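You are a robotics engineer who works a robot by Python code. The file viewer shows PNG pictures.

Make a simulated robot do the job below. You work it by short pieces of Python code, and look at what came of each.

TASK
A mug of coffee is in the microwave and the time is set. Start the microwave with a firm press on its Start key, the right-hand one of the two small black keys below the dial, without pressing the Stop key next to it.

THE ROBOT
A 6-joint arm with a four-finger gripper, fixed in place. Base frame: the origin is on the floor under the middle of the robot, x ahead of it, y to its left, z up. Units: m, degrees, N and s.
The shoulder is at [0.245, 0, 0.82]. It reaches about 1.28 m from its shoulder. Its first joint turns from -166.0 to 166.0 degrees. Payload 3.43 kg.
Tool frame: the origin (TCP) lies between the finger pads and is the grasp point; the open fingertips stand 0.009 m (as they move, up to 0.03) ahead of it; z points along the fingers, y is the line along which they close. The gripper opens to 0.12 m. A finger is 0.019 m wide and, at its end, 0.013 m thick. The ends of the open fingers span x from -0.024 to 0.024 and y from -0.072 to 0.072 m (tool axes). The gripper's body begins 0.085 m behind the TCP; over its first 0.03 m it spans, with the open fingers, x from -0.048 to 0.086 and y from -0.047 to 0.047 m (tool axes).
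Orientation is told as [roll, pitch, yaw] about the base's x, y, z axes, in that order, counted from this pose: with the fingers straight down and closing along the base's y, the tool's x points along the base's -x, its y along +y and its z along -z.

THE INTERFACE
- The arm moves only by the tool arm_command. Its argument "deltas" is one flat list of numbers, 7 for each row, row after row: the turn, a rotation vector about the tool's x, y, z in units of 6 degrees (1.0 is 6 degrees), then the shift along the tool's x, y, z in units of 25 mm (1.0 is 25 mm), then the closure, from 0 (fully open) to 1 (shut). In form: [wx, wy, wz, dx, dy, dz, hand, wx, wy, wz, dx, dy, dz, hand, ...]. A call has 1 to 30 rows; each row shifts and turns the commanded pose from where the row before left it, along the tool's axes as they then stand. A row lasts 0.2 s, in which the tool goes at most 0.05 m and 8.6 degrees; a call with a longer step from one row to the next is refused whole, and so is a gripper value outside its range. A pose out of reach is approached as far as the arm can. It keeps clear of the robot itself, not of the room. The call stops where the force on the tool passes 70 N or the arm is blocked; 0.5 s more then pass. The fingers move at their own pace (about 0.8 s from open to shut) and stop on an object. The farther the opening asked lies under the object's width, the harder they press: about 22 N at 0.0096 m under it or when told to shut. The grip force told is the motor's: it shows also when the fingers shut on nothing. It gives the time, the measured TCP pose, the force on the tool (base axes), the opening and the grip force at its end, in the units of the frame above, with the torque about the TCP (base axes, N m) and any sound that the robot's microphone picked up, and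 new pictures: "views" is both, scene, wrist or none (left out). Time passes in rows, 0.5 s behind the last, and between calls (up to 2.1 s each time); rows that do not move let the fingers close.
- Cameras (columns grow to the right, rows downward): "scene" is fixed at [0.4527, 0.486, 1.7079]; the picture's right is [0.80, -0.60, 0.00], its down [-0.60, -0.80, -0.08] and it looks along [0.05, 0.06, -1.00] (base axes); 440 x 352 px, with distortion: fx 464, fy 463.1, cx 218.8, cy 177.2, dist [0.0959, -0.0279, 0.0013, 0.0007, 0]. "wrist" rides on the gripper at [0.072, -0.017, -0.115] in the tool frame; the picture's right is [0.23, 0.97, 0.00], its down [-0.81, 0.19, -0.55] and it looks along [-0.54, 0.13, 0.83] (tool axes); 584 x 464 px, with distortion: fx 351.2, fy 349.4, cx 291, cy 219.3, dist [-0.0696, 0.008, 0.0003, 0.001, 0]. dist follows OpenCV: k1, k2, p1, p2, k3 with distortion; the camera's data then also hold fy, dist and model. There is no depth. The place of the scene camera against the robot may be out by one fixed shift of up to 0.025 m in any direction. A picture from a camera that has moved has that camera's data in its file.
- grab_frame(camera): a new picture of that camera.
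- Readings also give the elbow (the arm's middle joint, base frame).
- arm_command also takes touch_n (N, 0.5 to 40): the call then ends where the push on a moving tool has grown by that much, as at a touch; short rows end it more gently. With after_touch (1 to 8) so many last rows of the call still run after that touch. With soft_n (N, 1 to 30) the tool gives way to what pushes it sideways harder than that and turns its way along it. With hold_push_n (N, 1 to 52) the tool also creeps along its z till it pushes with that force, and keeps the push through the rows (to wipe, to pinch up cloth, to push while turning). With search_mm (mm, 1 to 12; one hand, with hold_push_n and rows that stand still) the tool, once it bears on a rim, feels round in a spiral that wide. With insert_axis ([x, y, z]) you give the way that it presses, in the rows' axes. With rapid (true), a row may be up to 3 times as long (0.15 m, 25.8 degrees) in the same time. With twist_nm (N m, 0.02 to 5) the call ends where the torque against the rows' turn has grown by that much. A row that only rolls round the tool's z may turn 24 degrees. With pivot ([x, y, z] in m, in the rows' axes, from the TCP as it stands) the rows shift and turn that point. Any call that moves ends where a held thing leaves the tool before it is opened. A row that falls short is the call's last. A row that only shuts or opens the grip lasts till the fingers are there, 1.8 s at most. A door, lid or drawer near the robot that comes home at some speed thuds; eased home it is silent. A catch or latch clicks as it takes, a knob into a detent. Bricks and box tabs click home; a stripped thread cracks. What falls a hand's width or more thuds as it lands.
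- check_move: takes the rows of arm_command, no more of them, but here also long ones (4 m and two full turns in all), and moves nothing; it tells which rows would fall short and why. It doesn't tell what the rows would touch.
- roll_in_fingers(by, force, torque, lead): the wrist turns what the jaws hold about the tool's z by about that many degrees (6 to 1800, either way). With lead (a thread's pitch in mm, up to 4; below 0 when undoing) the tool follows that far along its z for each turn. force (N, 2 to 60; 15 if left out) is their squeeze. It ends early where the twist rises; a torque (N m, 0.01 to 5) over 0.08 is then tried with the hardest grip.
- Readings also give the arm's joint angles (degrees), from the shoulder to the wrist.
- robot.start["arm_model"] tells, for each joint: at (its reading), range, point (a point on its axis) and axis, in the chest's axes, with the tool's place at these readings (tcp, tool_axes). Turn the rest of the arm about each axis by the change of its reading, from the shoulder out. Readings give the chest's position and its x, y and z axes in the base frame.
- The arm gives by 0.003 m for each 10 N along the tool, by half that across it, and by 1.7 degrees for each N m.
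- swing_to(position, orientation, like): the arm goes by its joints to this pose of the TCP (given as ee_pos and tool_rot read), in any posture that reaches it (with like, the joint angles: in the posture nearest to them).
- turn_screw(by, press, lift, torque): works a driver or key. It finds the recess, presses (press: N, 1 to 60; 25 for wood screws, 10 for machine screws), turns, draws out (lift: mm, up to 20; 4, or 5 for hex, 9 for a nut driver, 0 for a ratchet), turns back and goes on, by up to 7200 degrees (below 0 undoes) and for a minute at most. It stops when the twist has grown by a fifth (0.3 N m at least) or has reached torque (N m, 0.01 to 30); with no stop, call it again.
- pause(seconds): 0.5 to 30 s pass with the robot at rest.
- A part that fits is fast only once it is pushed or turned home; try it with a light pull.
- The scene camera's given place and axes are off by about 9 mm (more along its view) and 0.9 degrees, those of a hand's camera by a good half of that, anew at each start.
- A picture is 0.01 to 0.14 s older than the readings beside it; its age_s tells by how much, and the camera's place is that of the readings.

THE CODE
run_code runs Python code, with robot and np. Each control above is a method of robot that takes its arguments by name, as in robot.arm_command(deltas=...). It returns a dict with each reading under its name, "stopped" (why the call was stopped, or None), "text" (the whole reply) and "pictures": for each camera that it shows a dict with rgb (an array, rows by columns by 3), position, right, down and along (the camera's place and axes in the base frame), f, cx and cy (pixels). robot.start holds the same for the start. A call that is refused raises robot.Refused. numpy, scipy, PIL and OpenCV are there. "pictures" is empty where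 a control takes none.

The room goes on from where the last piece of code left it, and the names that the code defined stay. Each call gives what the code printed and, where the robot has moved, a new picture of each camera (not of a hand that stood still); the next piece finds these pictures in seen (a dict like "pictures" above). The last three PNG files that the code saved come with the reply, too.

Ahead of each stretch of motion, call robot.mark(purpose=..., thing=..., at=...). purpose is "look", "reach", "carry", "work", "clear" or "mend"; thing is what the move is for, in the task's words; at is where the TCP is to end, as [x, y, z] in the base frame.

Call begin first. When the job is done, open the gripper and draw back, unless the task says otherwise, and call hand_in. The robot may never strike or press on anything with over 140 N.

Request:
begin()

```text
The code runs in /workdir/runs/start0.
time: 0.0
ee_pos: [0.3718, 0.4295, 1.113]
tool_rot: [0.1, 0.0, 0.0]
wrist_force: [0.4, 0.0, 0.3]
torque: [0.02, -0.02, 0.01]
gripper_width: 0.1194
grasp_force: 0.0
joint angles: [-75.7, -11.2, 0.0, 83.2, -0.7, 89.7, 75.7]
elbow: [0.2265, -0.0917, 1.3095]
chest position: [0.2575, 0.0003, 0.8158]
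chest axes: [[0.9999, 0.0, -0.0132], [0.0, 1.0, 0.0], [0.0132, 0.0, 0.9999]]
at 0 s; pictures: scene, wrist
```

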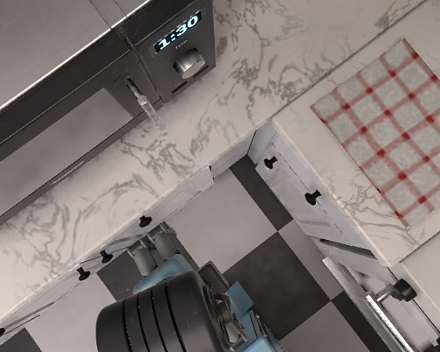

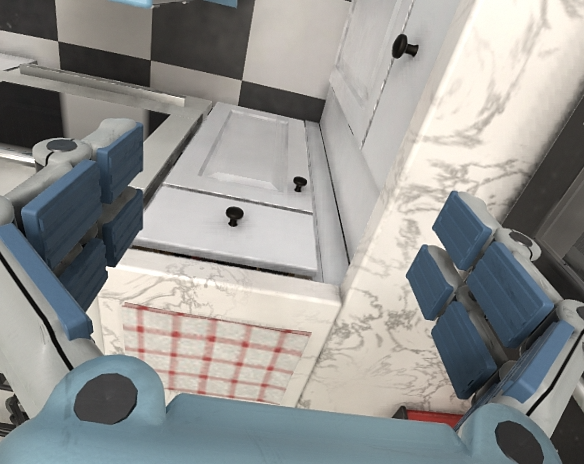

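```python
from PIL import Image
import cv2
s=robot.start
for k,v in s.items():
    if k!='pictures': print(k, v)
for c,p in s['pictures'].items():
    print(c,{k:v for k,v in p.items() if k!='rgb'})
im=Image.fromarray(s['pictures']['scene']['rgb'])
im.resize((1320,1056),Image.LANCZOS).save('scene_big.png')
im.crop((110,0,250,140)).resize((1120,1120),Image.BICUBIC).save('scene_crop.png')
Image.fromarray(s['pictures']['wrist']['rgb']).resize((1168,928),Image.LANCZOS).save('wrist_big.png')
```

```text
stopped None
text time: 0.0
ee_pos: [0.3718, 0.4295, 1.113]
tool_rot: [0.1, 0.0, 0.0]
wrist_force: [0.4, 0.0, 0.3]
torque: [0.02, -0.02, 0.01]
gripper_width: 0.1194
grasp_force: 0.0
joint angles: [-75.7, -11.2, 0.0, 83.2, -0.7, 89.7, 75.7]
elbow: [0.2265, -0.0917, 1.3095]
chest position: [0.2575, 0.0003, 0.8158]
chest axes: [[0.9999, 0.0, -0.0132], [0.0, 1.0, 0.0], [0.0132, 0.0, 0.9999]]
time 0.0
ee_pos [0.3718, 0.4295, 1.113]
tool_rot [0.1, 0.0, 0.0]
wrist_force [0.4, 0.0, 0.3]
torque [0.02, -0.02, 0.01]
gripper_width 0.1194
grasp_force 0.0
joint angles [-75.7, -11.2, 0.0, 83.2, -0.7, 89.7, 75.7]
elbow [0.2265, -0.0917, 1.3095]
chest position [0.2575, 0.0003, 0.8158]
chest axes [[0.9999, 0.0, -0.0132], [0.0, 1.0, 0.0], [0.0132, 0.0, 0.9999]]
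arm_model {'at': [-75.71, -11.16, 0.0, 83.22, -0.68, 89.71, 75.73], 'range': [[-164.0, 164.0], [-52.0, 84.0], [0.0, 0.0], [28.0, 167.0], [-164.0, 164.0], [-115.0, 115.0], [-172.0, 172.0]], 'point': [[-0.0088, 0.0, -0.1566], [-0.0109, 0.0, 0.0034], [-0.0199, -0.0281, 0.1499], [-0.0411, -0.0935, 0.4918], [0.0664, 0.3316, 0.5454], [0.0911, 0.4285, 0.5457], [0.0928, 0.4287, 0.4808]], 'axis': [[0.0132, 0.0, -0.9999], [0.0, 0.0, 0.0], [0.0, 0.0, 0.0], [0.0, 0.0, 0.0], [0.2467, 0.9691, 0.0033], [-0.9688, 0.2467, -0.0247], [0.026, 0.0021, -0.9997]], 'slides': [False, False, False, False, False, False, False], 'tcp': [0.0974, 0.429, 0.3028], 'tool_axes': [[-0.9997, 0.0003, -0.026], [0.0002, 1.0, 0.0021], [0.026, 0.0021, -0.9997]]}
scene {'position': array([0.4527, 0.486 , 1.7079]), 'right': array([ 0.8, -0.6,  0. ]), 'down': array([-0.5983, -0.7976, -0.0765]), 'along': array([ 0.0459,  0.0612, -0.9971]), 'f': 464.0, 'cx': 218.8, 'cy': 177.2, 'fy': 463.1, 'dist': array([ 0.0959, -0.0279,  0.0013,  0.0007,  0.    ]), 'model': 'radial', 'age_s': 0.075}
wrist {'position': array([0.3009, 0.4127, 1.2274]), 'right': array([-0.2308,  0.973 ,  0.002 ]), 'down': array([0.8119, 0.1914, 0.5516]), 'along': array([ 0.5363,  0.1289, -0.8342]), 'f': 351.2, 'cx': 291.0, 'cy': 219.3, 'fy': 349.4, 'dist': array([-0.0696,  0.008 ,  0.0003,  0.001 ,  0.    ]), 'model': 'radial', 'age_s': 0.033}
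at 0 s; pictures: scene_big.png, scene_crop.png, wrist_big.png
```

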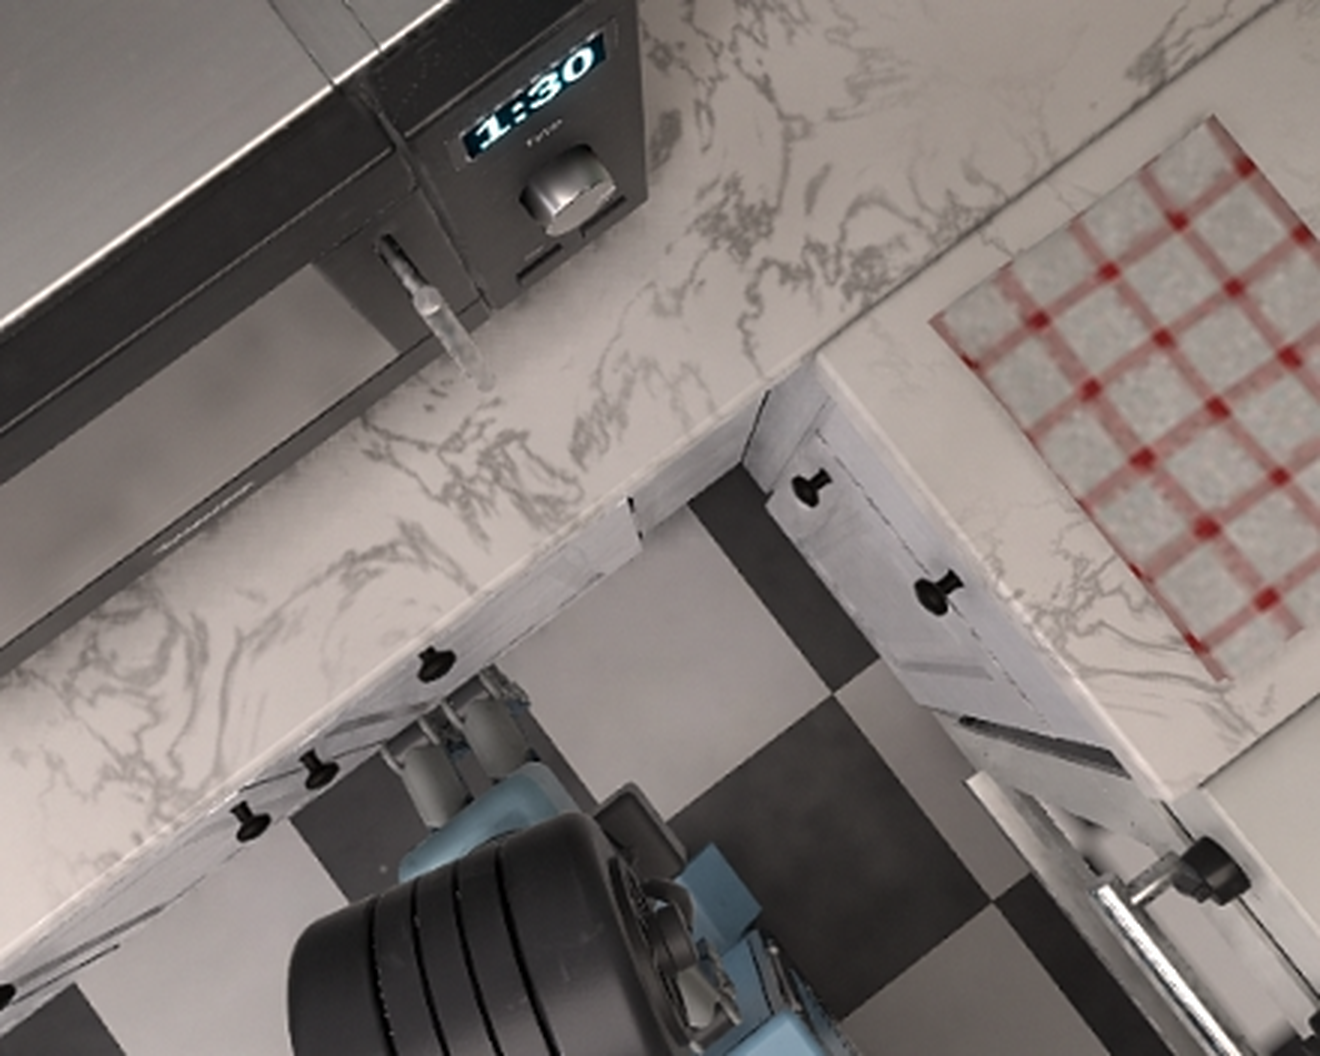

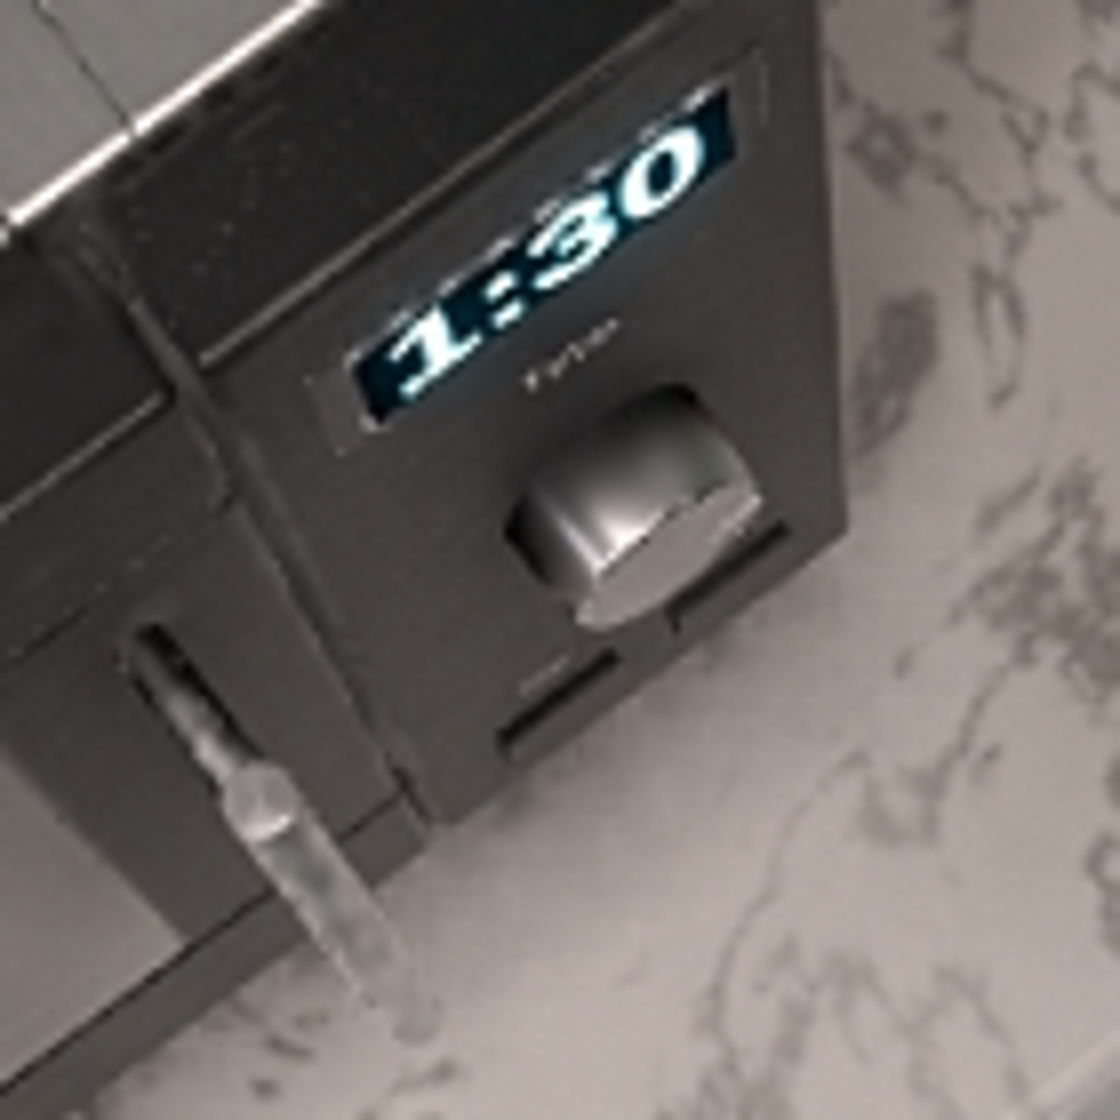

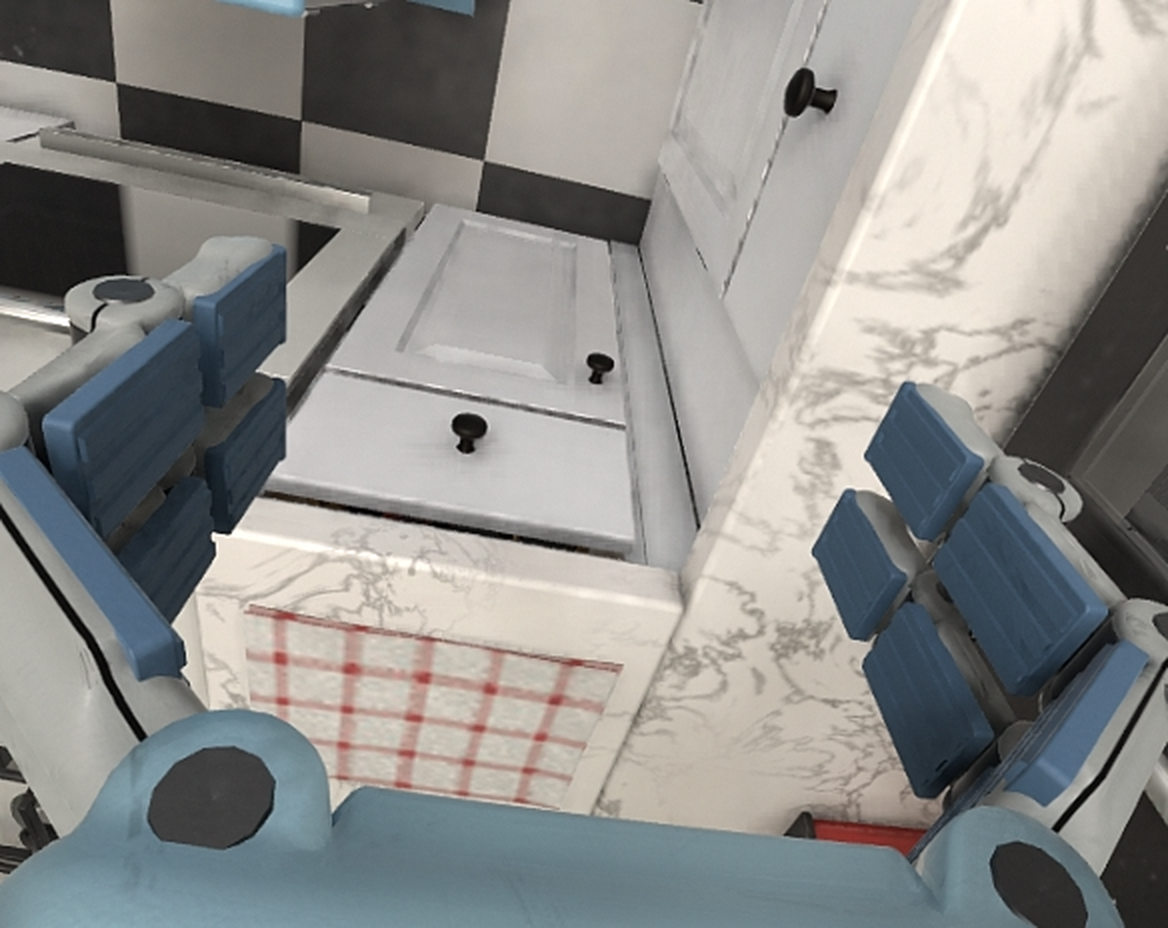

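```python
def ray(p,u,v):
    K=np.array([[p['f'],0,p['cx']],[0,p['fy'],p['cy']],[0,0,1.]])
    x,y=cv2.undistortPoints(np.array([[[u,v]]],float),K,np.array(p['dist'],float))[0,0]
    d=x*np.array(p['right'])+y*np.array(p['down'])+np.array(p['along'])
    return np.array(p['position'],float),d/np.linalg.norm(d)
def tri(rs):
    A=np.zeros((3,3));b=np.zeros(3)
    for o,d in rs:
        M=np.eye(3)-np.outer(d,d);A+=M;b+=M@o
    X=np.linalg.solve(A,b)
    return X,[np.linalg.norm(np.cross(X-o,d)) for o,d in rs]
def onplane(p,u,v,ax,val):
    o,d=ray(p,u,v);return o+d*(val-o[ax])/d[ax]
def proj(p,X):
    K=np.array([[p['f'],0,p['cx']],[0,p['fy'],p['cy']],[0,0,1.]])
    R=np.array([p['right'],p['down'],p['along']],float)
    Y=(np.atleast_2d(X)-np.array(p['position']))@R.T
    return cv2.projectPoints(Y,np.zeros(3),np.zeros(3),K,np.array(p['dist'],float))[0][:,0]
np.set_printoptions(precision=4,suppress=True)
S0=s['pictures']['scene'];W0=s['pictures']['wrist']
def sb(u,v): return ((u+.5)/3-.5,(v+.5)/3-.5)
def wb(u,v): return ((u+.5)/2-.5,(v+.5)/2-.5)
for n,a,b in [('corner',(820,352),(683,607)),('towel1',(931,320),(624,665)),('towel2',(1222,684),(246,604)),('knob drawer',(932,596),(468,427)),('knob door',(808,491),(599,363)),('knob3',(435,665),(800,92)),('floor',(832,695),(484,161))]:
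    print(n,tri([ray(S0,*sb(*a)),ray(W0,*wb(*b))]))
```

```text
corner (array([0.6315, 0.5629, 0.8956]), [np.float64(0.0011718852798892057), np.float64(0.0011718852798891983)])
towel1 (array([0.6935, 0.5383, 0.9005]), [np.float64(0.0013325803145347764), np.float64(0.001332580314534904)])
towel2 (array([0.6945, 0.2733, 0.9002]), [np.float64(0.000956571523757154), np.float64(0.0009565715237572035)])
knob drawer (array([0.6227, 0.3949, 0.7419]), [np.float64(0.001446274271056225), np.float64(0.0014462742710561792)])
knob door (array([0.6241, 0.5087, 0.5738]), [np.float64(0.00037171796165920065), np.float64(0.0003717179616594309)])
knob3 (array([0.3211, 0.5627, 0.7402]), [np.float64(0.0021678728568417026), np.float64(0.0021678728568415967)])
floor (array([0.5811, 0.3089, 0.0049]), [np.float64(0.0035487529064205194), np.float64(0.0035487529064205424)])
at 0 s; pictures: none, as the robot has not moved
```

```python
def sc(u,v): return (110+(u+.5)/8-.5,(v+.5)/8-.5)
for z in (0.90,0.915):
    print(z,[onplane(S0,*sc(*q),2,z) for q in [(848,535),(440,830),(100,1095)]], onplane(S0,*sb(0,675),2,z))
    print('  wrist',[onplane(W0,*wb(*q),2,z) for q in [(1168,195),(1003,440)]])
print('edge',[onplane(S0,*sb(*q),2,.9) for q in [(820,352),(440,612),(0,950)]])
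for y in (0.715,0.725,0.735):
    print(y)
    for n,q in dict(stopL=(500,738),stopR=(613,652),startL=(668,605),startR=(783,523),dispTL=(350,372),dispBR=(736,158),dialbaseL=(508,525),dialbaseR=(695,390),top=(200,362)).items():
        print('  ',n,onplane(S0,*sc(*q),1,y))
```

```text
0.9 [array([0.6036, 0.6967, 0.9   ]), array([0.4919, 0.6977, 0.9   ]), array([0.3975, 0.6946, 0.9   ])] [0.1434 0.6944 0.9   ]
  wrist [array([0.3111, 0.7019, 0.9   ]), array([0.4566, 0.6981, 0.9   ])]
0.915 [array([0.6008, 0.6928, 0.915 ]), array([0.4912, 0.6937, 0.915 ]), array([0.3985, 0.6907, 0.915 ])] [0.1491 0.6906 0.915 ]
  wrist [array([0.3107, 0.6887, 0.915 ]), array([0.4495, 0.685 , 0.915 ])]
edge [array([0.63  , 0.5635, 0.9   ]), array([0.3617, 0.5741, 0.9   ]), array([0.0585, 0.5686, 0.9   ])]
0.715
   stopL [0.5172 0.715  0.868 ]
   stopR [0.5497 0.715  0.8701]
   startL [0.5657 0.715  0.8745]
   startR [0.5984 0.715  0.8727]
   dispTL [0.5159 0.715  1.103 ]
   dispBR [0.5946 0.715  1.0774]
   dialbaseL [0.5345 0.715  0.9895]
   dialbaseR [0.5803 0.715  0.9883]
   top [0.4941 0.715  1.1426]
0.725
   stopL [0.5201 0.725  0.8313]
   stopR [0.5539 0.725  0.8335]
   startL [0.5707 0.725  0.8381]
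   startR [0.6048 0.725  0.8362]
   dispTL [0.5187 0.725  1.0766]
   dispBR [0.6007 0.725  1.0498]
   dialbaseL [0.538  0.725  0.9581]
   dialbaseR [0.5859 0.725  0.9569]
   top [0.4959 0.725  1.1179]
0.735
   stopL [0.5229 0.735  0.7947]
   stopR [0.5582 0.735  0.7969]
   startL [0.5756 0.735  0.8018]
   startR [0.6112 0.735  0.7997]
   dispTL [0.5214 0.735  1.0502]
   dispBR [0.6069 0.735  1.0223]
   dialbaseL [0.5416 0.735  0.9267]
   dialbaseR [0.5914 0.735  0.9254]
   top [0.4977 0.735  1.0932]
at 0 s; pictures: none, as the robot has not moved
```

```python
from scipy.spatial.transform import Rotation as Ro, Slerp
from scipy.optimize import least_squares
R0=np.diag([-1.,1,-1])
def Rof(rpy): return Ro.from_euler('xyz',rpy,degrees=True).as_matrix()@R0
am=s['arm_model'];C=np.array(s['chest axes']).T;cp=np.array(s['chest position'])
P=[cp+C@np.array(p) for p in am['point']];A=[C@np.array(a) for a in am['axis']]
tcp0=cp+C@np.array(am['tcp']);T0=C@np.array(am['tool_axes']).T
print(np.array(P),np.array(A),tcp0,T0)
az=np.radians(75.71);h=np.array([-np.sin(az),np.cos(az),0]);A[1]=h;A[3]=h
q0=np.array(am['at'])
def fk(q):
    p=tcp0.copy();R=T0.copy()
    for i in range(6,-1,-1):
        if i==2: continue
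        r=Ro.from_rotvec(A[i]/np.linalg.norm(A[i])*np.radians(q[i]-q0[i])).as_matrix()
        p=P[i]+r@(p-P[i]);R=r@R
    return p,R
def ik(p,R,q):
    def f(x):
        a,b=fk(np.insert(x,2,0));return np.r_[(a-p)*5,Ro.from_matrix(b@R.T).as_rotvec()]
    return np.insert(least_squares(f,np.delete(q,2)).x,2,0)
def rows(p,R,poses,hand):
    out=[]
    for i,(p2,R2) in enumerate(poses):
        w=np.degrees(Ro.from_matrix(R.T@R2).as_rotvec())/6
        d=R.T@(p2-p)/.025
        out+=list(w)+list(d)+[hand[i] if hasattr(hand,'__len__') else hand]
        p,R=p2,R2
    return [float(x) for x in out]
def line(p,R,p2,R2,n,ease=True):
    sl=Slerp([0,1],Ro.from_matrix([R,R2]));t=np.arange(1,n+1)/n
    if ease: t=.5*t+.5*(t*t*(3-2*t))
    return [(p+(p2-p)*u,sl(min(u,1)).as_matrix()) for u in t]
pS=np.array(s['ee_pos']);RS=Rof(s['tool_rot'])
for rpy in ([75,0,-12],[70,0,-10],[75,0,0]):
    Rg=Rof(rpy);pg=np.array([0.575,0.59,0.975])
    print(rpy,Rg.T)
    q=q0.copy();L=line(pS,RS,pg,Rg,14)
    for p,R in L:
        q=ik(p,R,q);print(q.round(1))
    print('press',ik(np.array([.58,.665,.955]),Rg,q).round(1))
    print(robot.check_move(deltas=rows(pS,RS,L,1))['text'])
```

```text
[[ 0.2466  0.0003  0.6593]
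 [ 0.2466  0.0003  0.8193]
 [ 0.2396 -0.0278  0.9659]
 [ 0.2229 -0.0932  1.3081]
 [ 0.3311  0.3319  1.3603]
 [ 0.3558  0.4288  1.3602]
 [ 0.3566  0.429   1.2953]] [[ 0.      0.     -1.    ]
 [ 0.      0.      0.    ]
 [ 0.      0.      0.    ]
 [ 0.      0.      0.    ]
 [ 0.2467  0.9691  0.    ]
 [-0.969   0.2467 -0.0119]
 [ 0.0128  0.0021 -0.9999]] [0.3589 0.4293 1.1173] [[-0.9999  0.0002  0.0128]
 [ 0.0003  1.      0.0021]
 [-0.0128  0.0021 -0.9999]]
[75, 0, -12] [[-0.9781  0.2079  0.    ]
 [ 0.0538  0.2532  0.9659]
 [ 0.2008  0.9448 -0.2588]]
[-72.6 -11.2   0.   84.4   0.7  85.6  73. ]
[-71.1 -11.9   0.   86.    1.6  80.7  71.9]
[-69.3 -12.7   0.   88.    3.1  74.6  70.5]
[-67.2 -13.4   0.   90.3   5.2  67.6  68.5]
[-65.  -13.9   0.   92.9   8.2  59.9  65.8]
[-62.8 -14.2   0.   95.8  12.4  51.6  61.9]
[-60.6 -14.    0.   98.6  18.4  43.2  56.3]
[-58.6 -13.3   0.  101.4  27.4  35.1  47.9]
[-56.8 -12.    0.  103.8  41.   28.1  34.8]
[-55.3 -10.1   0.  105.9  60.9  23.4  15.5]
[-54.1  -7.8   0.  107.5  84.5  22.3  -7.5]
[-53.2  -5.4   0.  108.6 104.8  24.4 -27.2]
[-52.6  -2.9   0.  109.2 118.4  28.  -40.4]
[-52.2  -0.9   0.  109.5 126.5  31.5 -48.1]
press [-56.8   7.7   0.  103.  135.8  30.1 -55.7]
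every row is in reach
[70, 0, -10] [[-0.9848  0.1736  0.    ]
 [ 0.0594  0.3368  0.9397]
 [ 0.1632  0.9254 -0.342 ]]
[-72.6 -11.1   0.   84.3   0.7  85.8  72.9]
[-71.1 -11.7   0.   85.7   1.7  81.2  71.8]
[-69.3 -12.3   0.   87.5   3.1  75.5  70.2]
[-67.2 -12.8   0.   89.7   5.2  68.9  68.2]
[-65.  -13.1   0.   92.    8.   61.7  65.4]
[-62.8 -13.2   0.   94.6  12.   54.   61.7]
[-60.6 -13.    0.   97.1  17.5  46.2  56.5]
[-58.5 -12.2   0.   99.6  25.2  38.7  49.2]
[-56.7 -11.    0.  101.8  36.2  32.   38.6]
[-55.1  -9.3   0.  103.7  51.5  27.   23.8]
[-53.8  -7.3   0.  105.2  70.1  24.4   5.6]
[-52.8  -5.1   0.  106.3  88.5  24.6 -12.4]
[-52.1  -2.9   0.  107.  102.7  26.4 -26.3]
[-51.6  -1.1   0.  107.3 112.1  28.8 -35.3]
press [-56.3   7.3   0.  100.9 121.4  26.3 -42.8]
every row is in reach
[75, 0, 0] [[-1.      0.      0.    ]
 [ 0.      0.2588  0.9659]
 [ 0.      0.9659 -0.2588]]
[-72.4 -11.2   0.   84.4   1.   85.7  72.4]
[-70.6 -11.8   0.   85.9   2.5  80.9  70.4]
[-68.5 -12.4   0.   87.8   4.7  75.1  67.7]
[-66.  -13.    0.   90.    7.8  68.5  64.2]
[-63.4 -13.3   0.   92.5  12.2  61.4  59.6]
[-60.6 -13.3   0.   95.   18.1  54.2  53.4]
[-57.9 -12.8   0.   97.6  26.2  47.2  45.1]
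[-55.4 -11.7   0.  100.1  37.   41.2  34.2]
[-53.1 -10.    0.  102.2  50.6  37.   20.4]
[-51.2  -7.8   0.  103.9  66.   35.    4.8]
[-49.7  -5.2   0.  105.1  80.9  35.5 -10.3]
[-48.6  -2.5   0.  105.9  93.2  37.8 -22.7]
[-47.8   0.1   0.  106.2 102.2  40.8 -31.8]
[-47.2   2.3   0.  106.3 108.1  43.6 -37.8]
press [-52.2  10.2   0.  100.  114.4  40.5 -42.1]
every row is in reach
at 0 s; pictures: scene, wrist
```

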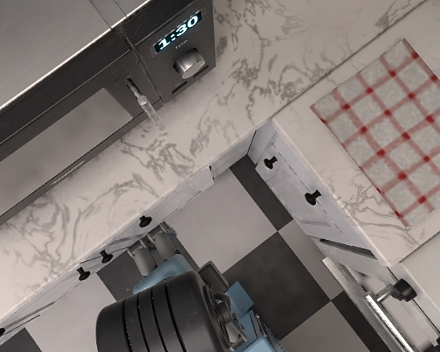

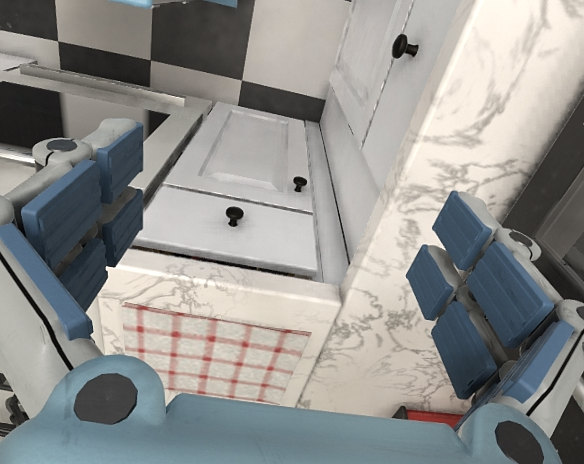

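```python
Rg=Rof([73,0,-10]);pg=np.array([0.570,0.585,0.978])
robot.mark(purpose="reach",thing="Start key of the microwave",at=[float(x) for x in pg])
L=line(pS,RS,pg,Rg,16)
r1=robot.arm_command(deltas=rows(pS,RS,L,1),views='both')
print(r1['text'])
W1=r1['pictures']['wrist'];S1=r1['pictures']['scene']
print({k:v for k,v in W1.items() if k!='rgb'})
Image.fromarray(W1['rgb']).resize((1168,928),Image.LANCZOS).save('wrist_big.png')
Image.fromarray(S1['rgb']).resize((1320,1056),Image.LANCZOS).save('scene_big.png')
```

```text
time: 4.4
ee_pos: [0.5691, 0.5836, 0.9804]
tool_rot: [73.2, -0.3, -9.9]
wrist_force: [0.2, -0.3, -0.1]
torque: [0.0, 0.0, -0.02]
gripper_width: 0.0
grasp_force: 18.0
joint angles: [-52.7, -1.1, 0.0, 126.2, 56.7, 31.7, 28.2]
elbow: [0.2365, -0.0064, 1.3198]
joints allow a turn about the tool's z of: [140.0, -200.0]
chest position: [0.2572, 0.0003, 0.8158]
chest axes: [[0.9999, 0.0, -0.0133], [0.0, 1.0, 0.0], [0.0133, 0.0, 0.9999]]
{'position': array([0.478 , 0.4861, 0.9957]), 'right': array([-0.1813,  0.32  ,  0.9299]), 'down': array([ 0.7186, -0.6024,  0.3475]), 'along': array([ 0.6714,  0.7312, -0.1207]), 'f': 351.2, 'cx': 291.0, 'cy': 219.3, 'fy': 349.4, 'dist': array([-0.0696,  0.008 ,  0.0003,  0.001 ,  0.    ]), 'model': 'radial', 'age_s': 0.034}
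at 4 s; pictures: scene, wrist, wrist_big.png, scene_big.png
```

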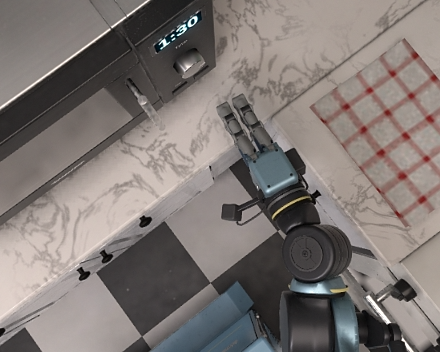

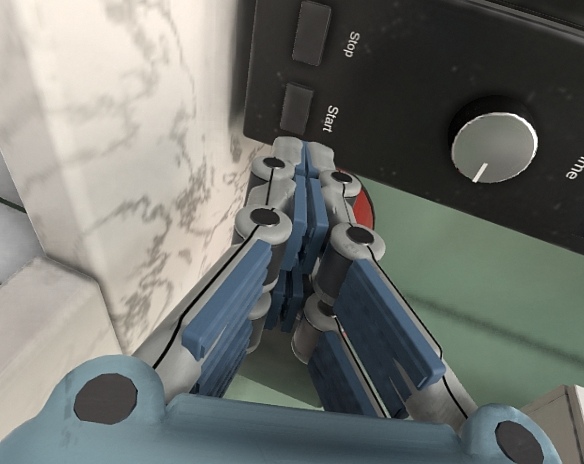

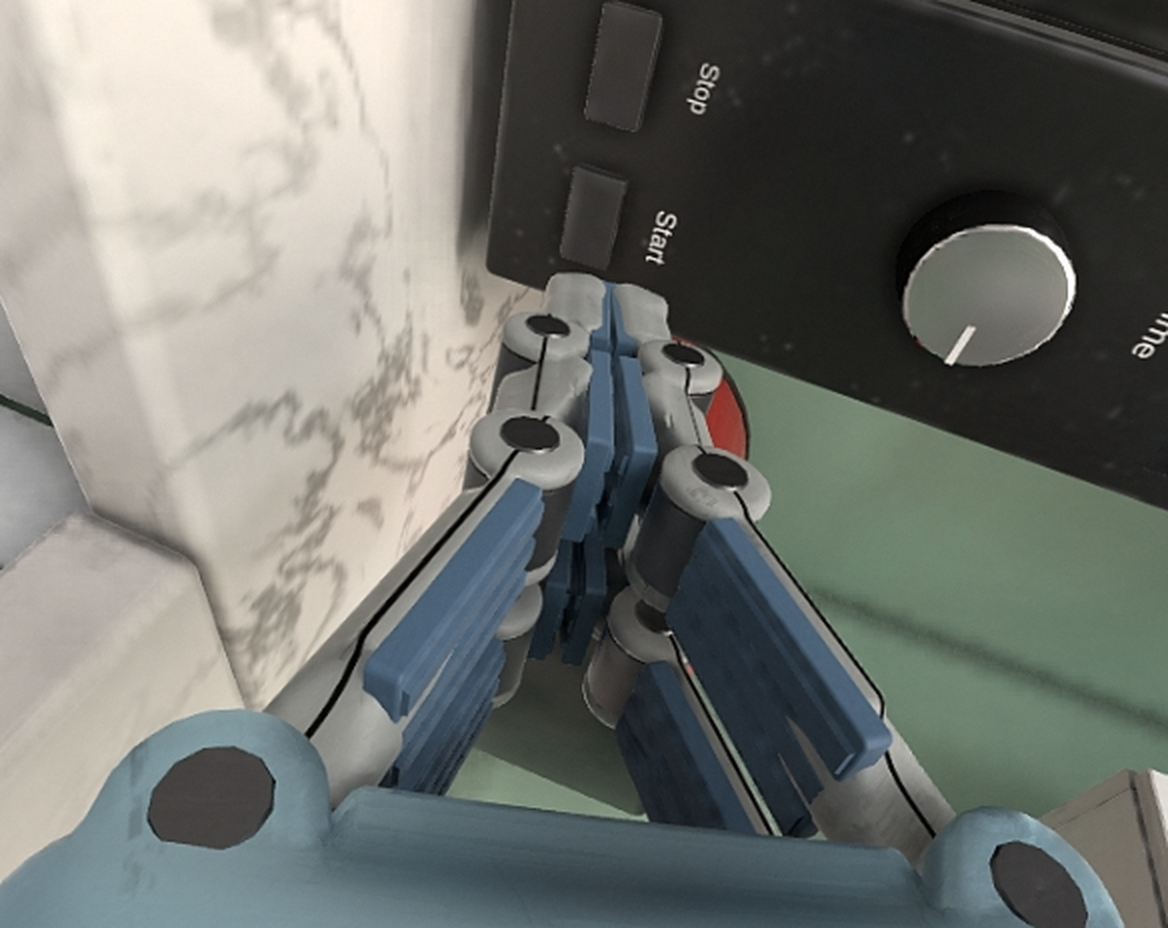

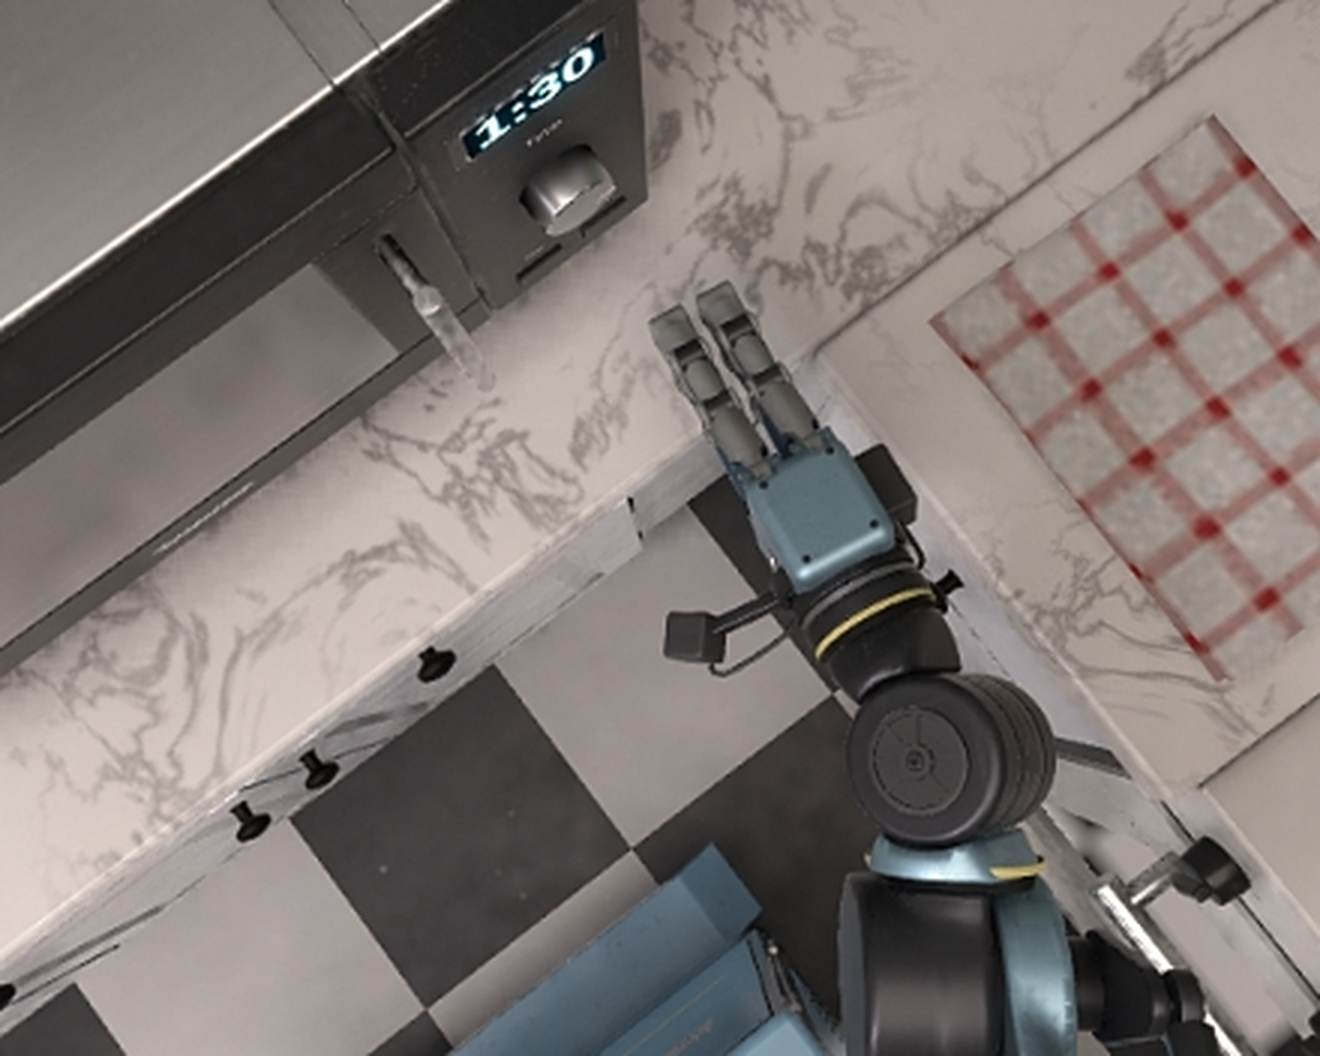

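```python
def crop(p,box,k,name,gamma=1):
    a=(255*(p['rgb']/255.)**gamma).astype(np.uint8)
    Image.fromarray(a).crop(box).resize(((box[2]-box[0])*k,(box[3]-box[1])*k),Image.BICUBIC).save(name)
crop(W1,(230,0,390,200),6,'a.png',.6)
crop(S1,(160,40,280,160),9,'b.png',.8)
for n,a,b in [('panel BR',sc(848,535),wb(488,270)),('stop TL',sc(505,752),wb(662,14)),('stop TR',sc(620,665),wb(637,131)),('start TL',sc(676,620),wb(627,181)),('start TR',sc(790,535),wb(607,269)),('dial face',sc(668,556),wb(989,296)),('counter corner',sb(820,352),wb(88,512))]:
    print(n,tri([ray(S0,*a),ray(W1,*b)]))
print('corner w0 w1',tri([ray(W0,*wb(683,607)),ray(W1,*wb(190,558))]), tri([ray(S0,*sb(820,352)),ray(W1,*wb(190,558))]))
p1=np.array(r1['ee_pos']);R1=Rof(r1['tool_rot'])
for n,a,b in [('tip upper outer',sb(649,320),wb(664,297))]:
    X,e=tri([ray(S1,*a),ray(W1,*b)]);print(n,X,e,R1.T@(X-p1))
for q in [(552,276),(612,283),(664,297)]:
    o,d=ray(W1,*wb(*q));o=R1.T@(o-p1);d=R1.T@d
    print(q,o+d*(0.024-o[0])/d[0])
```

```text
panel BR (array([0.6031, 0.6915, 0.9147]), [np.float64(0.0026712679426072086), np.float64(0.0026712679426071973)])
stop TL (array([0.5115, 0.688 , 0.9551]), [np.float64(0.0019065324652007996), np.float64(0.0019065324652007465)])
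stop TR (array([0.5416, 0.6878, 0.9558]), [np.float64(0.002349641686284209), np.float64(0.0023496416862842117)])
start TL (array([0.5564, 0.6881, 0.9563]), [np.float64(0.0024734243773221693), np.float64(0.0024734243773220158)])
start TR (array([0.5858, 0.6878, 0.9566]), [np.float64(0.002732412563427142), np.float64(0.00273241256342706)])
dial face (array([0.5482, 0.6707, 1.0584]), [np.float64(0.0023200850799616583), np.float64(0.0023200850799618166)])
counter corner (array([0.6405, 0.5669, 0.8546]), [np.float64(0.0011050197509409245), np.float64(0.0011050197509410384)])
corner w0 w1 (array([0.6357, 0.5636, 0.8918]), [np.float64(3.578606668540054e-05), np.float64(3.578606668536506e-05)]) (array([0.6319, 0.5631, 0.894 ]), [np.float64(0.0011968693926429452), np.float64(0.0011968693926430092)])
tip upper outer [0.5522 0.6222 0.983 ] [np.float64(0.0023401695224888977), np.float64(0.0023401695224889094)] [0.0233 0.0128 0.0328]
(552, 276) [ 0.024  -0.0124  0.0216]
(612, 283) [ 0.024  -0.      0.0252]
(664, 297) [0.024  0.0109 0.0239]
at 4 s; pictures: a.png, b.png
```

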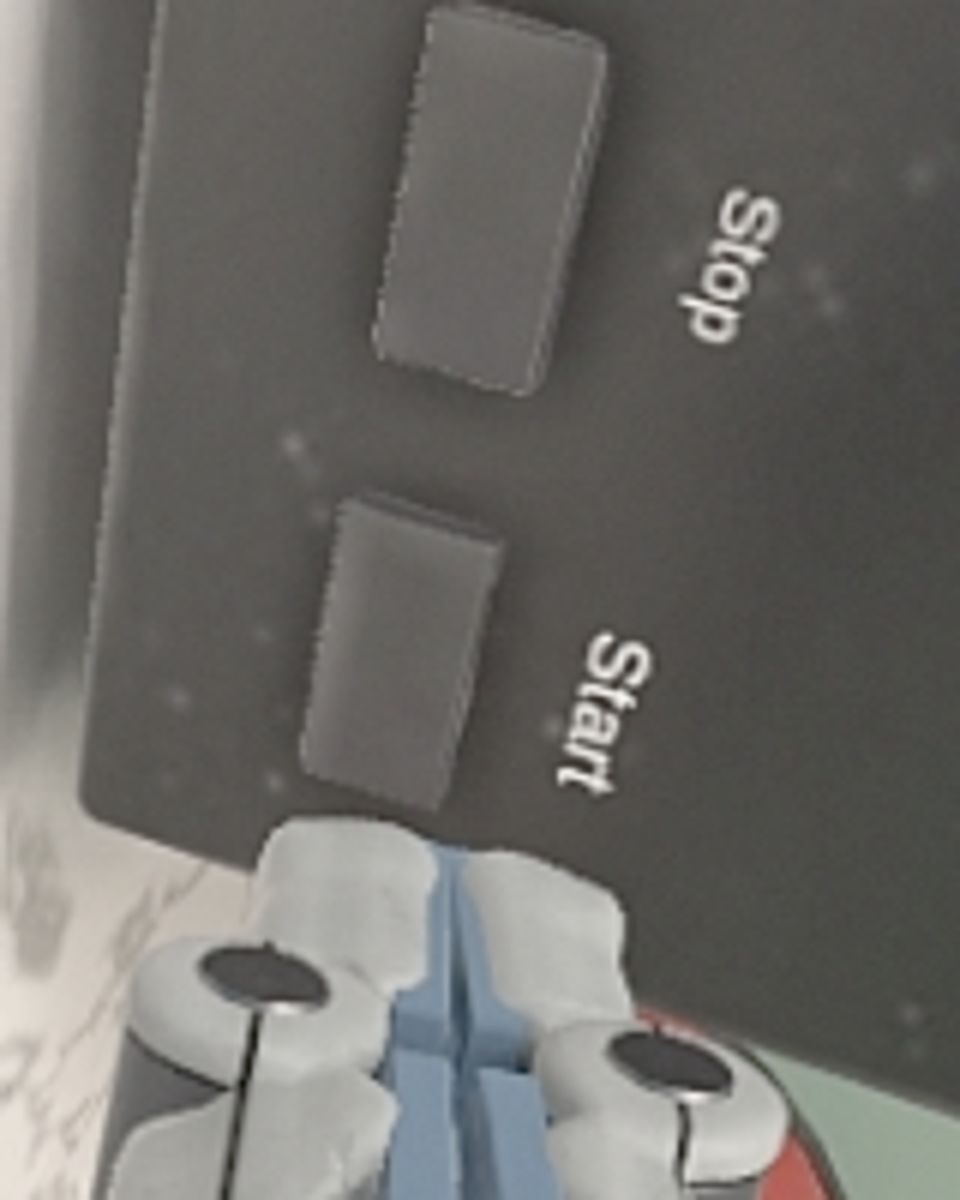

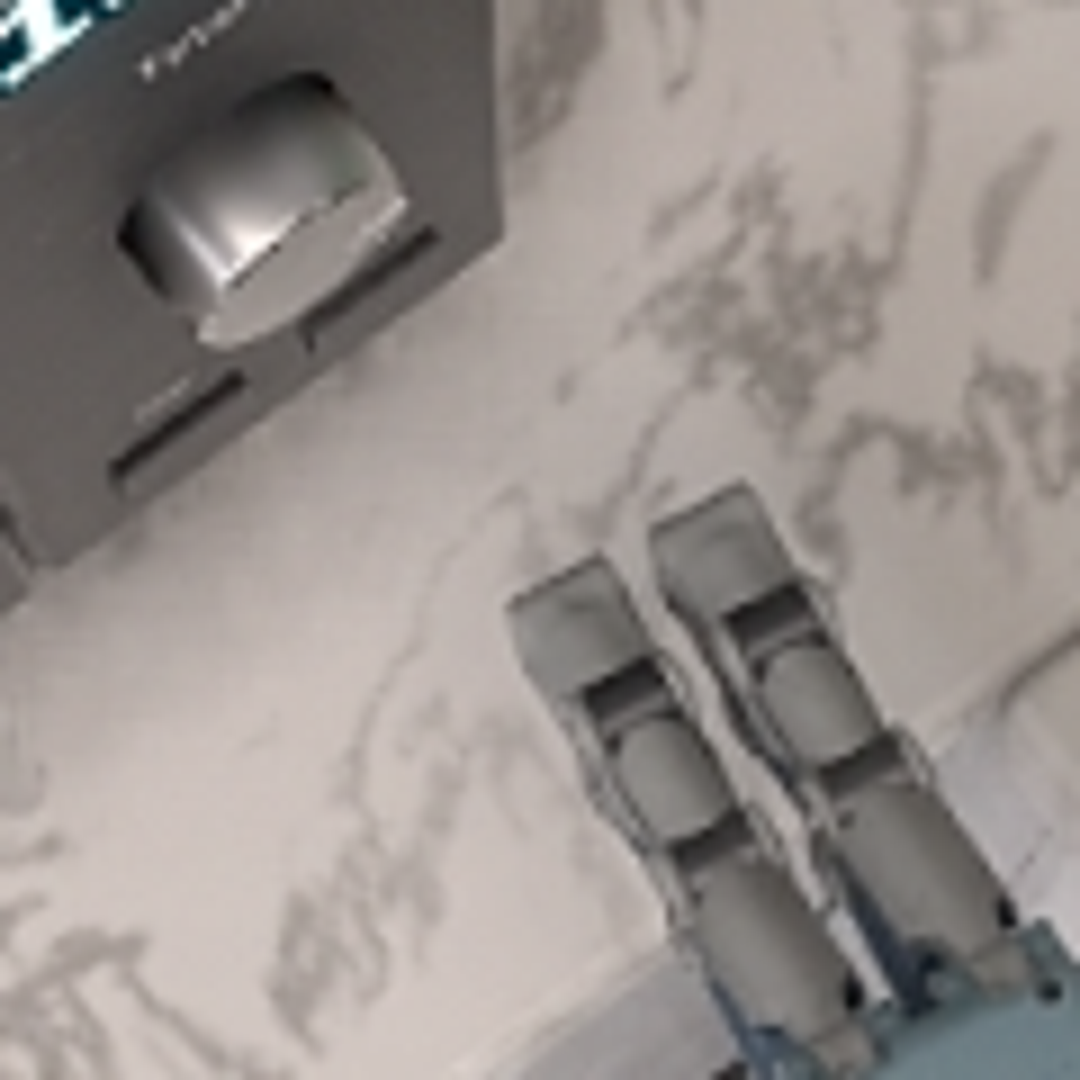

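```python
def wc(u,v): return (230+(u+.5)/6-.5,(v+.5)/6-.5)
k1=[wc(*q) for q in [(342,500),(499,551),(438,810),(299,765)]]
for y in (.682,.688):
    Kc=np.array([onplane(W1,*q,1,y) for q in k1]);print(Kc,Kc.mean(0))
key=np.array([onplane(W1,*q,1,.685) for q in k1]).mean(0)
tip=np.array([.020,.007,.028])
pp=key-Rg@tip+np.array([0,-.02,0]);print(key,pp)
robot.mark(purpose="reach",thing="Start key of the microwave",at=[float(x) for x in pp])
L=line(pg,Rg,pp,Rg,6)
r2=robot.arm_command(deltas=rows(pg,Rg,L,1),views='both')
print(r2['text'])
W2=r2['pictures']['wrist'];S2=r2['pictures']['scene']
crop(W2,(230,20,390,220),6,'a.png',.6)
crop(S2,(160,40,280,160),9,'b.png',.8)
```

```text
[[0.5572 0.682  0.9409]
 [0.5574 0.682  0.9573]
 [0.5861 0.682  0.9572]
 [0.5863 0.682  0.9415]] [0.5718 0.682  0.9492]
[[0.5596 0.688  0.9392]
 [0.5598 0.688  0.9561]
 [0.5894 0.688  0.956 ]
 [0.5896 0.688  0.9398]] [0.5746 0.688  0.9478]
[0.5732 0.685  0.9485] [0.5879 0.6331 0.95  ]
time: 6.1
ee_pos: [0.5862, 0.6325, 0.9519]
tool_rot: [73.2, -0.3, -9.9]
wrist_force: [-0.3, -0.1, 0.3]
torque: [0.0, 0.0, 0.02]
gripper_width: 0.0
grasp_force: 18.6
joint angles: [-54.5, 6.8, 0.0, 130.2, 55.0, 30.2, 30.2]
elbow: [0.2793, 0.0485, 1.3122]
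joints allow a turn about the tool's z of: [140.0, -200.0]
chest position: [0.2572, 0.0003, 0.8157]
chest axes: [[0.9999, 0.0, -0.0133], [0.0, 1.0, 0.0], [0.0133, 0.0001, 0.9999]]
at 6 s; pictures: scene, wrist, a.png, b.png
```

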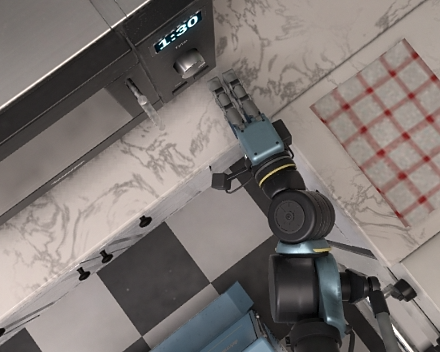

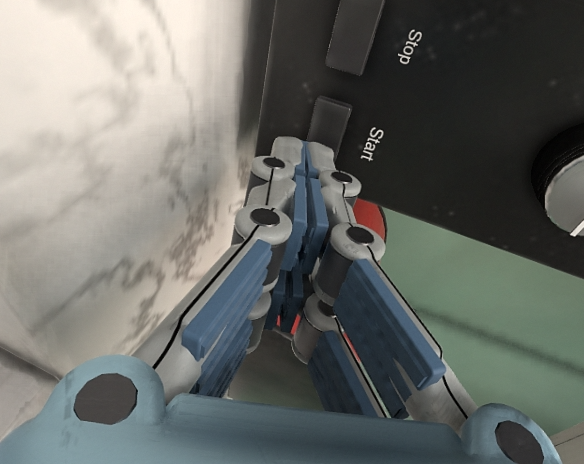

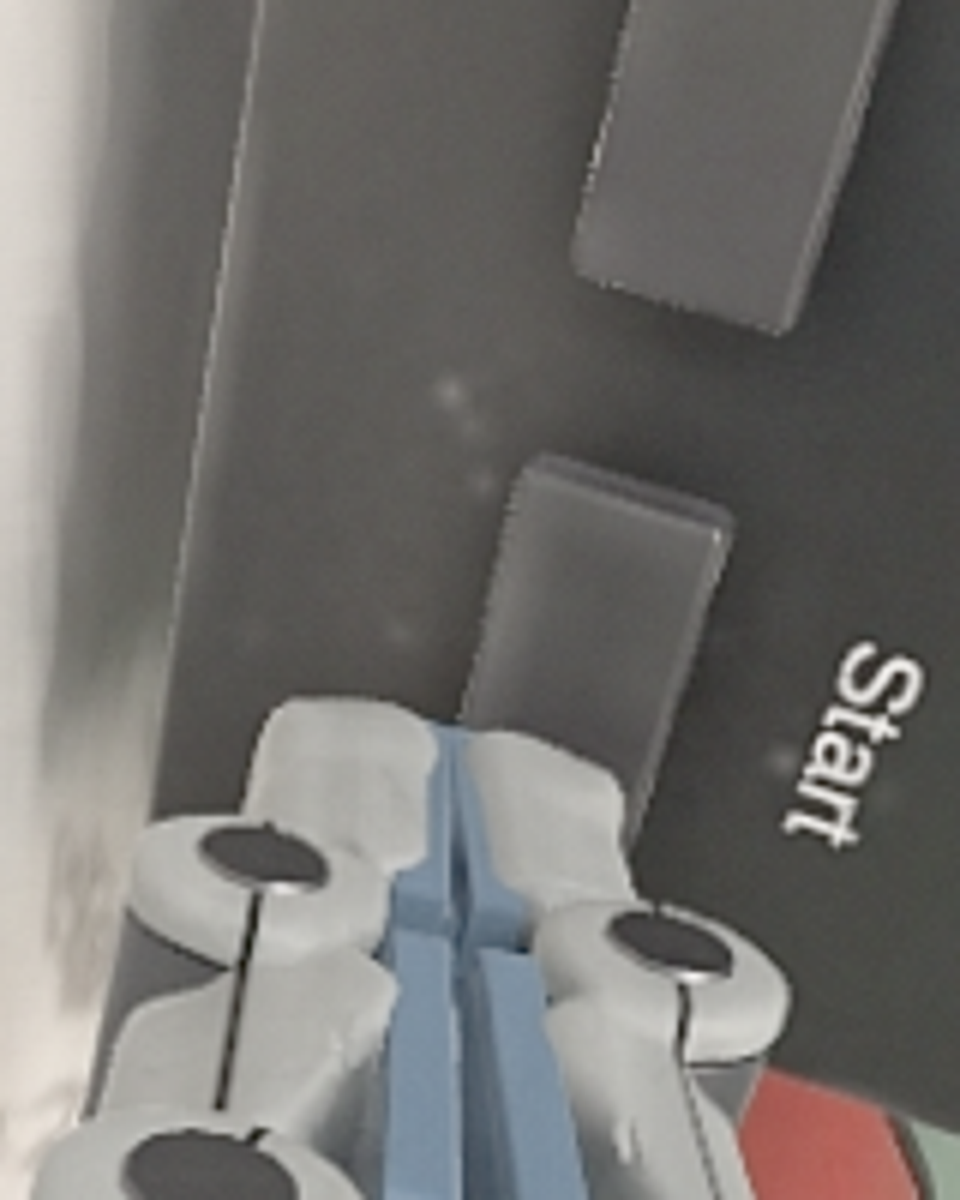

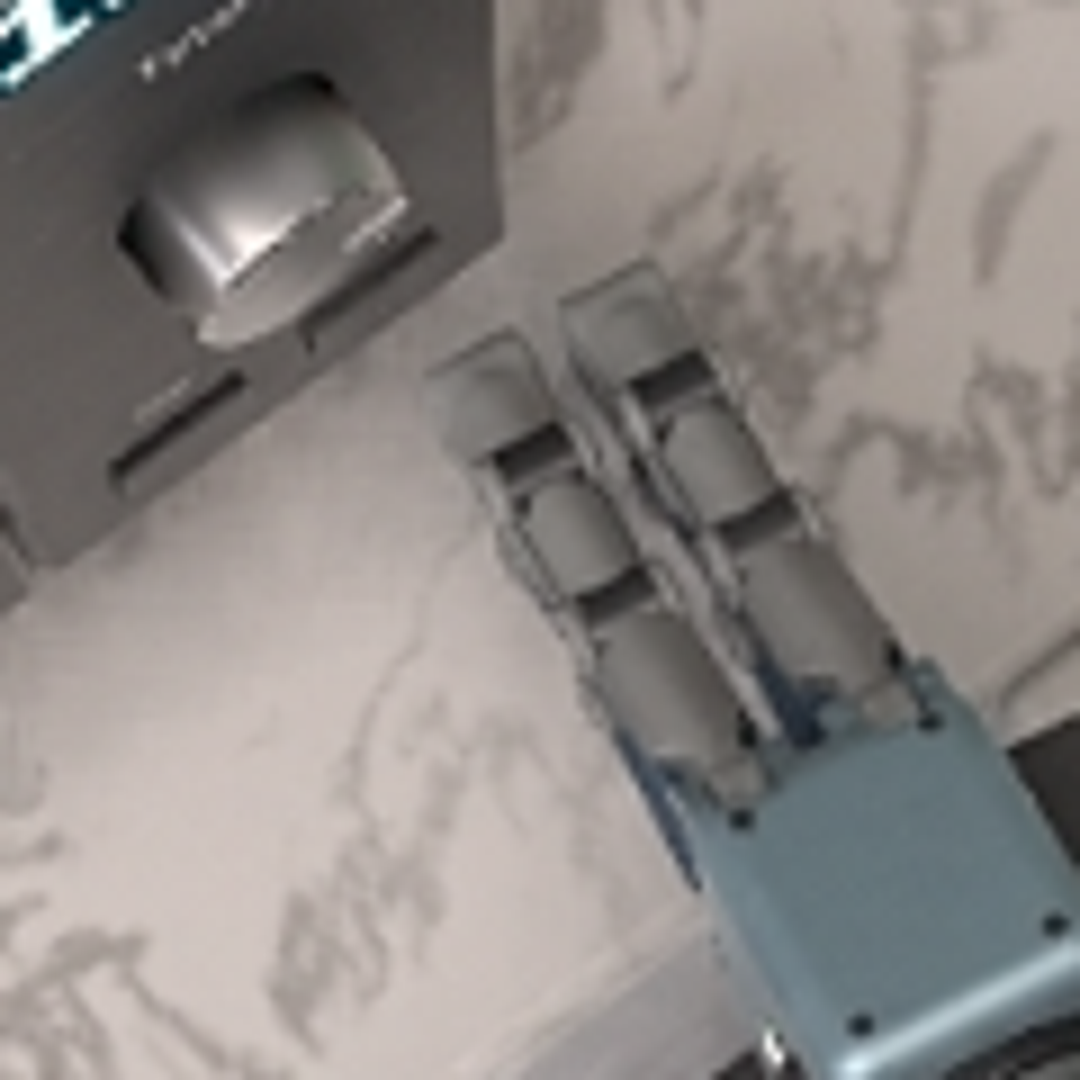

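```python
def wc2(u,v): return (230+(u+.5)/6-.5,20+(v+.5)/6-.5)
for n,a,b in [('start BL',(342,500),(522,468)),('start TL',(499,551),(724,534)),('stop BR',(372,355),(570,272)),('stop TR',(532,398),(785,337)),('speck',(292,443),(449,390))]:
    print(n,tri([ray(W1,*wc(*a)),ray(W2,*wc2(*b))]))
p2=np.array(r2['ee_pos']);R2=Rof(r2['tool_rot'])
print('tip',p2+R2@tip)
for q in [(290,700),(450,722),(520,733),(612,775)]:
    o,d=ray(W2,*wc2(*q));o=R2.T@(o-p2);d=R2.T@d
    X=o+d*(0.023-o[0])/d[0];print(q,X,p2+R2@X)
def s2(u,v): return (160+(u+.5)/9-.5,40+(v+.5)/9-.5)
for q in [(305,335),(440,238),(420,378),(512,328),(560,305),(650,260)]:
    print(q,onplane(S2,*s2(*q),2,.955))
```

```text
start BL (array([0.5568, 0.6808, 0.9412]), [np.float64(8.58902404492907e-05), np.float64(8.589024044916193e-05)])
start TL (array([0.5595, 0.687 , 0.9563]), [np.float64(9.32256036026303e-05), np.float64(9.322560360259209e-05)])
stop BR (array([0.5437, 0.6844, 0.9406]), [np.float64(6.119374536086427e-05), np.float64(6.119374536063096e-05)])
stop TR (array([0.5438, 0.6858, 0.9562]), [np.float64(0.00012631297795307804), np.float64(0.00012631297795314206)])
speck (array([0.5556, 0.6878, 0.9331]), [np.float64(0.00011708984186350491), np.float64(0.00011708984186341594)])
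tip [0.5715 0.6643 0.9504]
(290, 700) [ 0.023  -0.0113  0.0245] [0.5671 0.6563 0.9339]
(450, 722) [ 0.023  -0.0001  0.0271] [0.568  0.662  0.9439]
(520, 733) [0.023  0.005  0.0281] [0.5684 0.6644 0.9485]
(612, 775) [0.023  0.0113 0.0239] [0.568  0.6622 0.9557]
(305, 335) [0.5537 0.6904 0.955 ]
(440, 238) [0.5843 0.69   0.955 ]
(420, 378) [0.5658 0.6714 0.955 ]
(512, 328) [0.5849 0.6687 0.955 ]
(560, 305) [0.5945 0.6668 0.955 ]
(650, 260) [0.6127 0.6636 0.955 ]
at 6 s; pictures: none, as the robot has not moved
```

```python
robot.mark(purpose="work",thing="Start key of the microwave",at=[float(x) for x in pp+np.array([0,.029,-.001])])
steps=[[0,.005,-.0004]]*3+[[0,.002,0]]*11+[[0,0,0],[0,-.008,0],[0,-.012,0],[0,-.012,0]]
p=pp.copy();L=[]
for d in steps:
    p=p+np.array(d);L.append((p,Rg))
r3=robot.arm_command(deltas=rows(pp,Rg,L,1),touch_n=15,after_touch=4,views='both')
print(r3['text'],r3['stopped'])
W3=r3['pictures']['wrist'];S3=r3['pictures']['scene']
crop(W3,(230,20,390,220),5,'a.png',.6)
crop(S3,(0,0,300,240),4,'b.png',.9)
```

```text
time: 9.7
ee_pos: [0.5874, 0.6219, 0.9512]
tool_rot: [73.0, -0.2, -9.7]
wrist_force: [0.2, 0.1, 0.3]
torque: [-0.01, -0.04, 0.01]
gripper_width: 0.0
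grasp_force: 18.4
joint angles: [-53.6, 5.8, 0.0, 130.4, 55.6, 31.0, 29.4]
elbow: [0.2747, 0.0383, 1.3151]
joints allow a turn about the tool's z of: [140.0, -200.0]
a touch in row 10; it went on from row 15
chest position: [0.2572, 0.0003, 0.8158]
chest axes: [[0.9999, 0.0, -0.0133], [0.0, 1.0, 0.0], [0.0133, 0.0, 0.9999]]
heard: click None
at 10 s; pictures: scene, wrist, a.png, b.png
```

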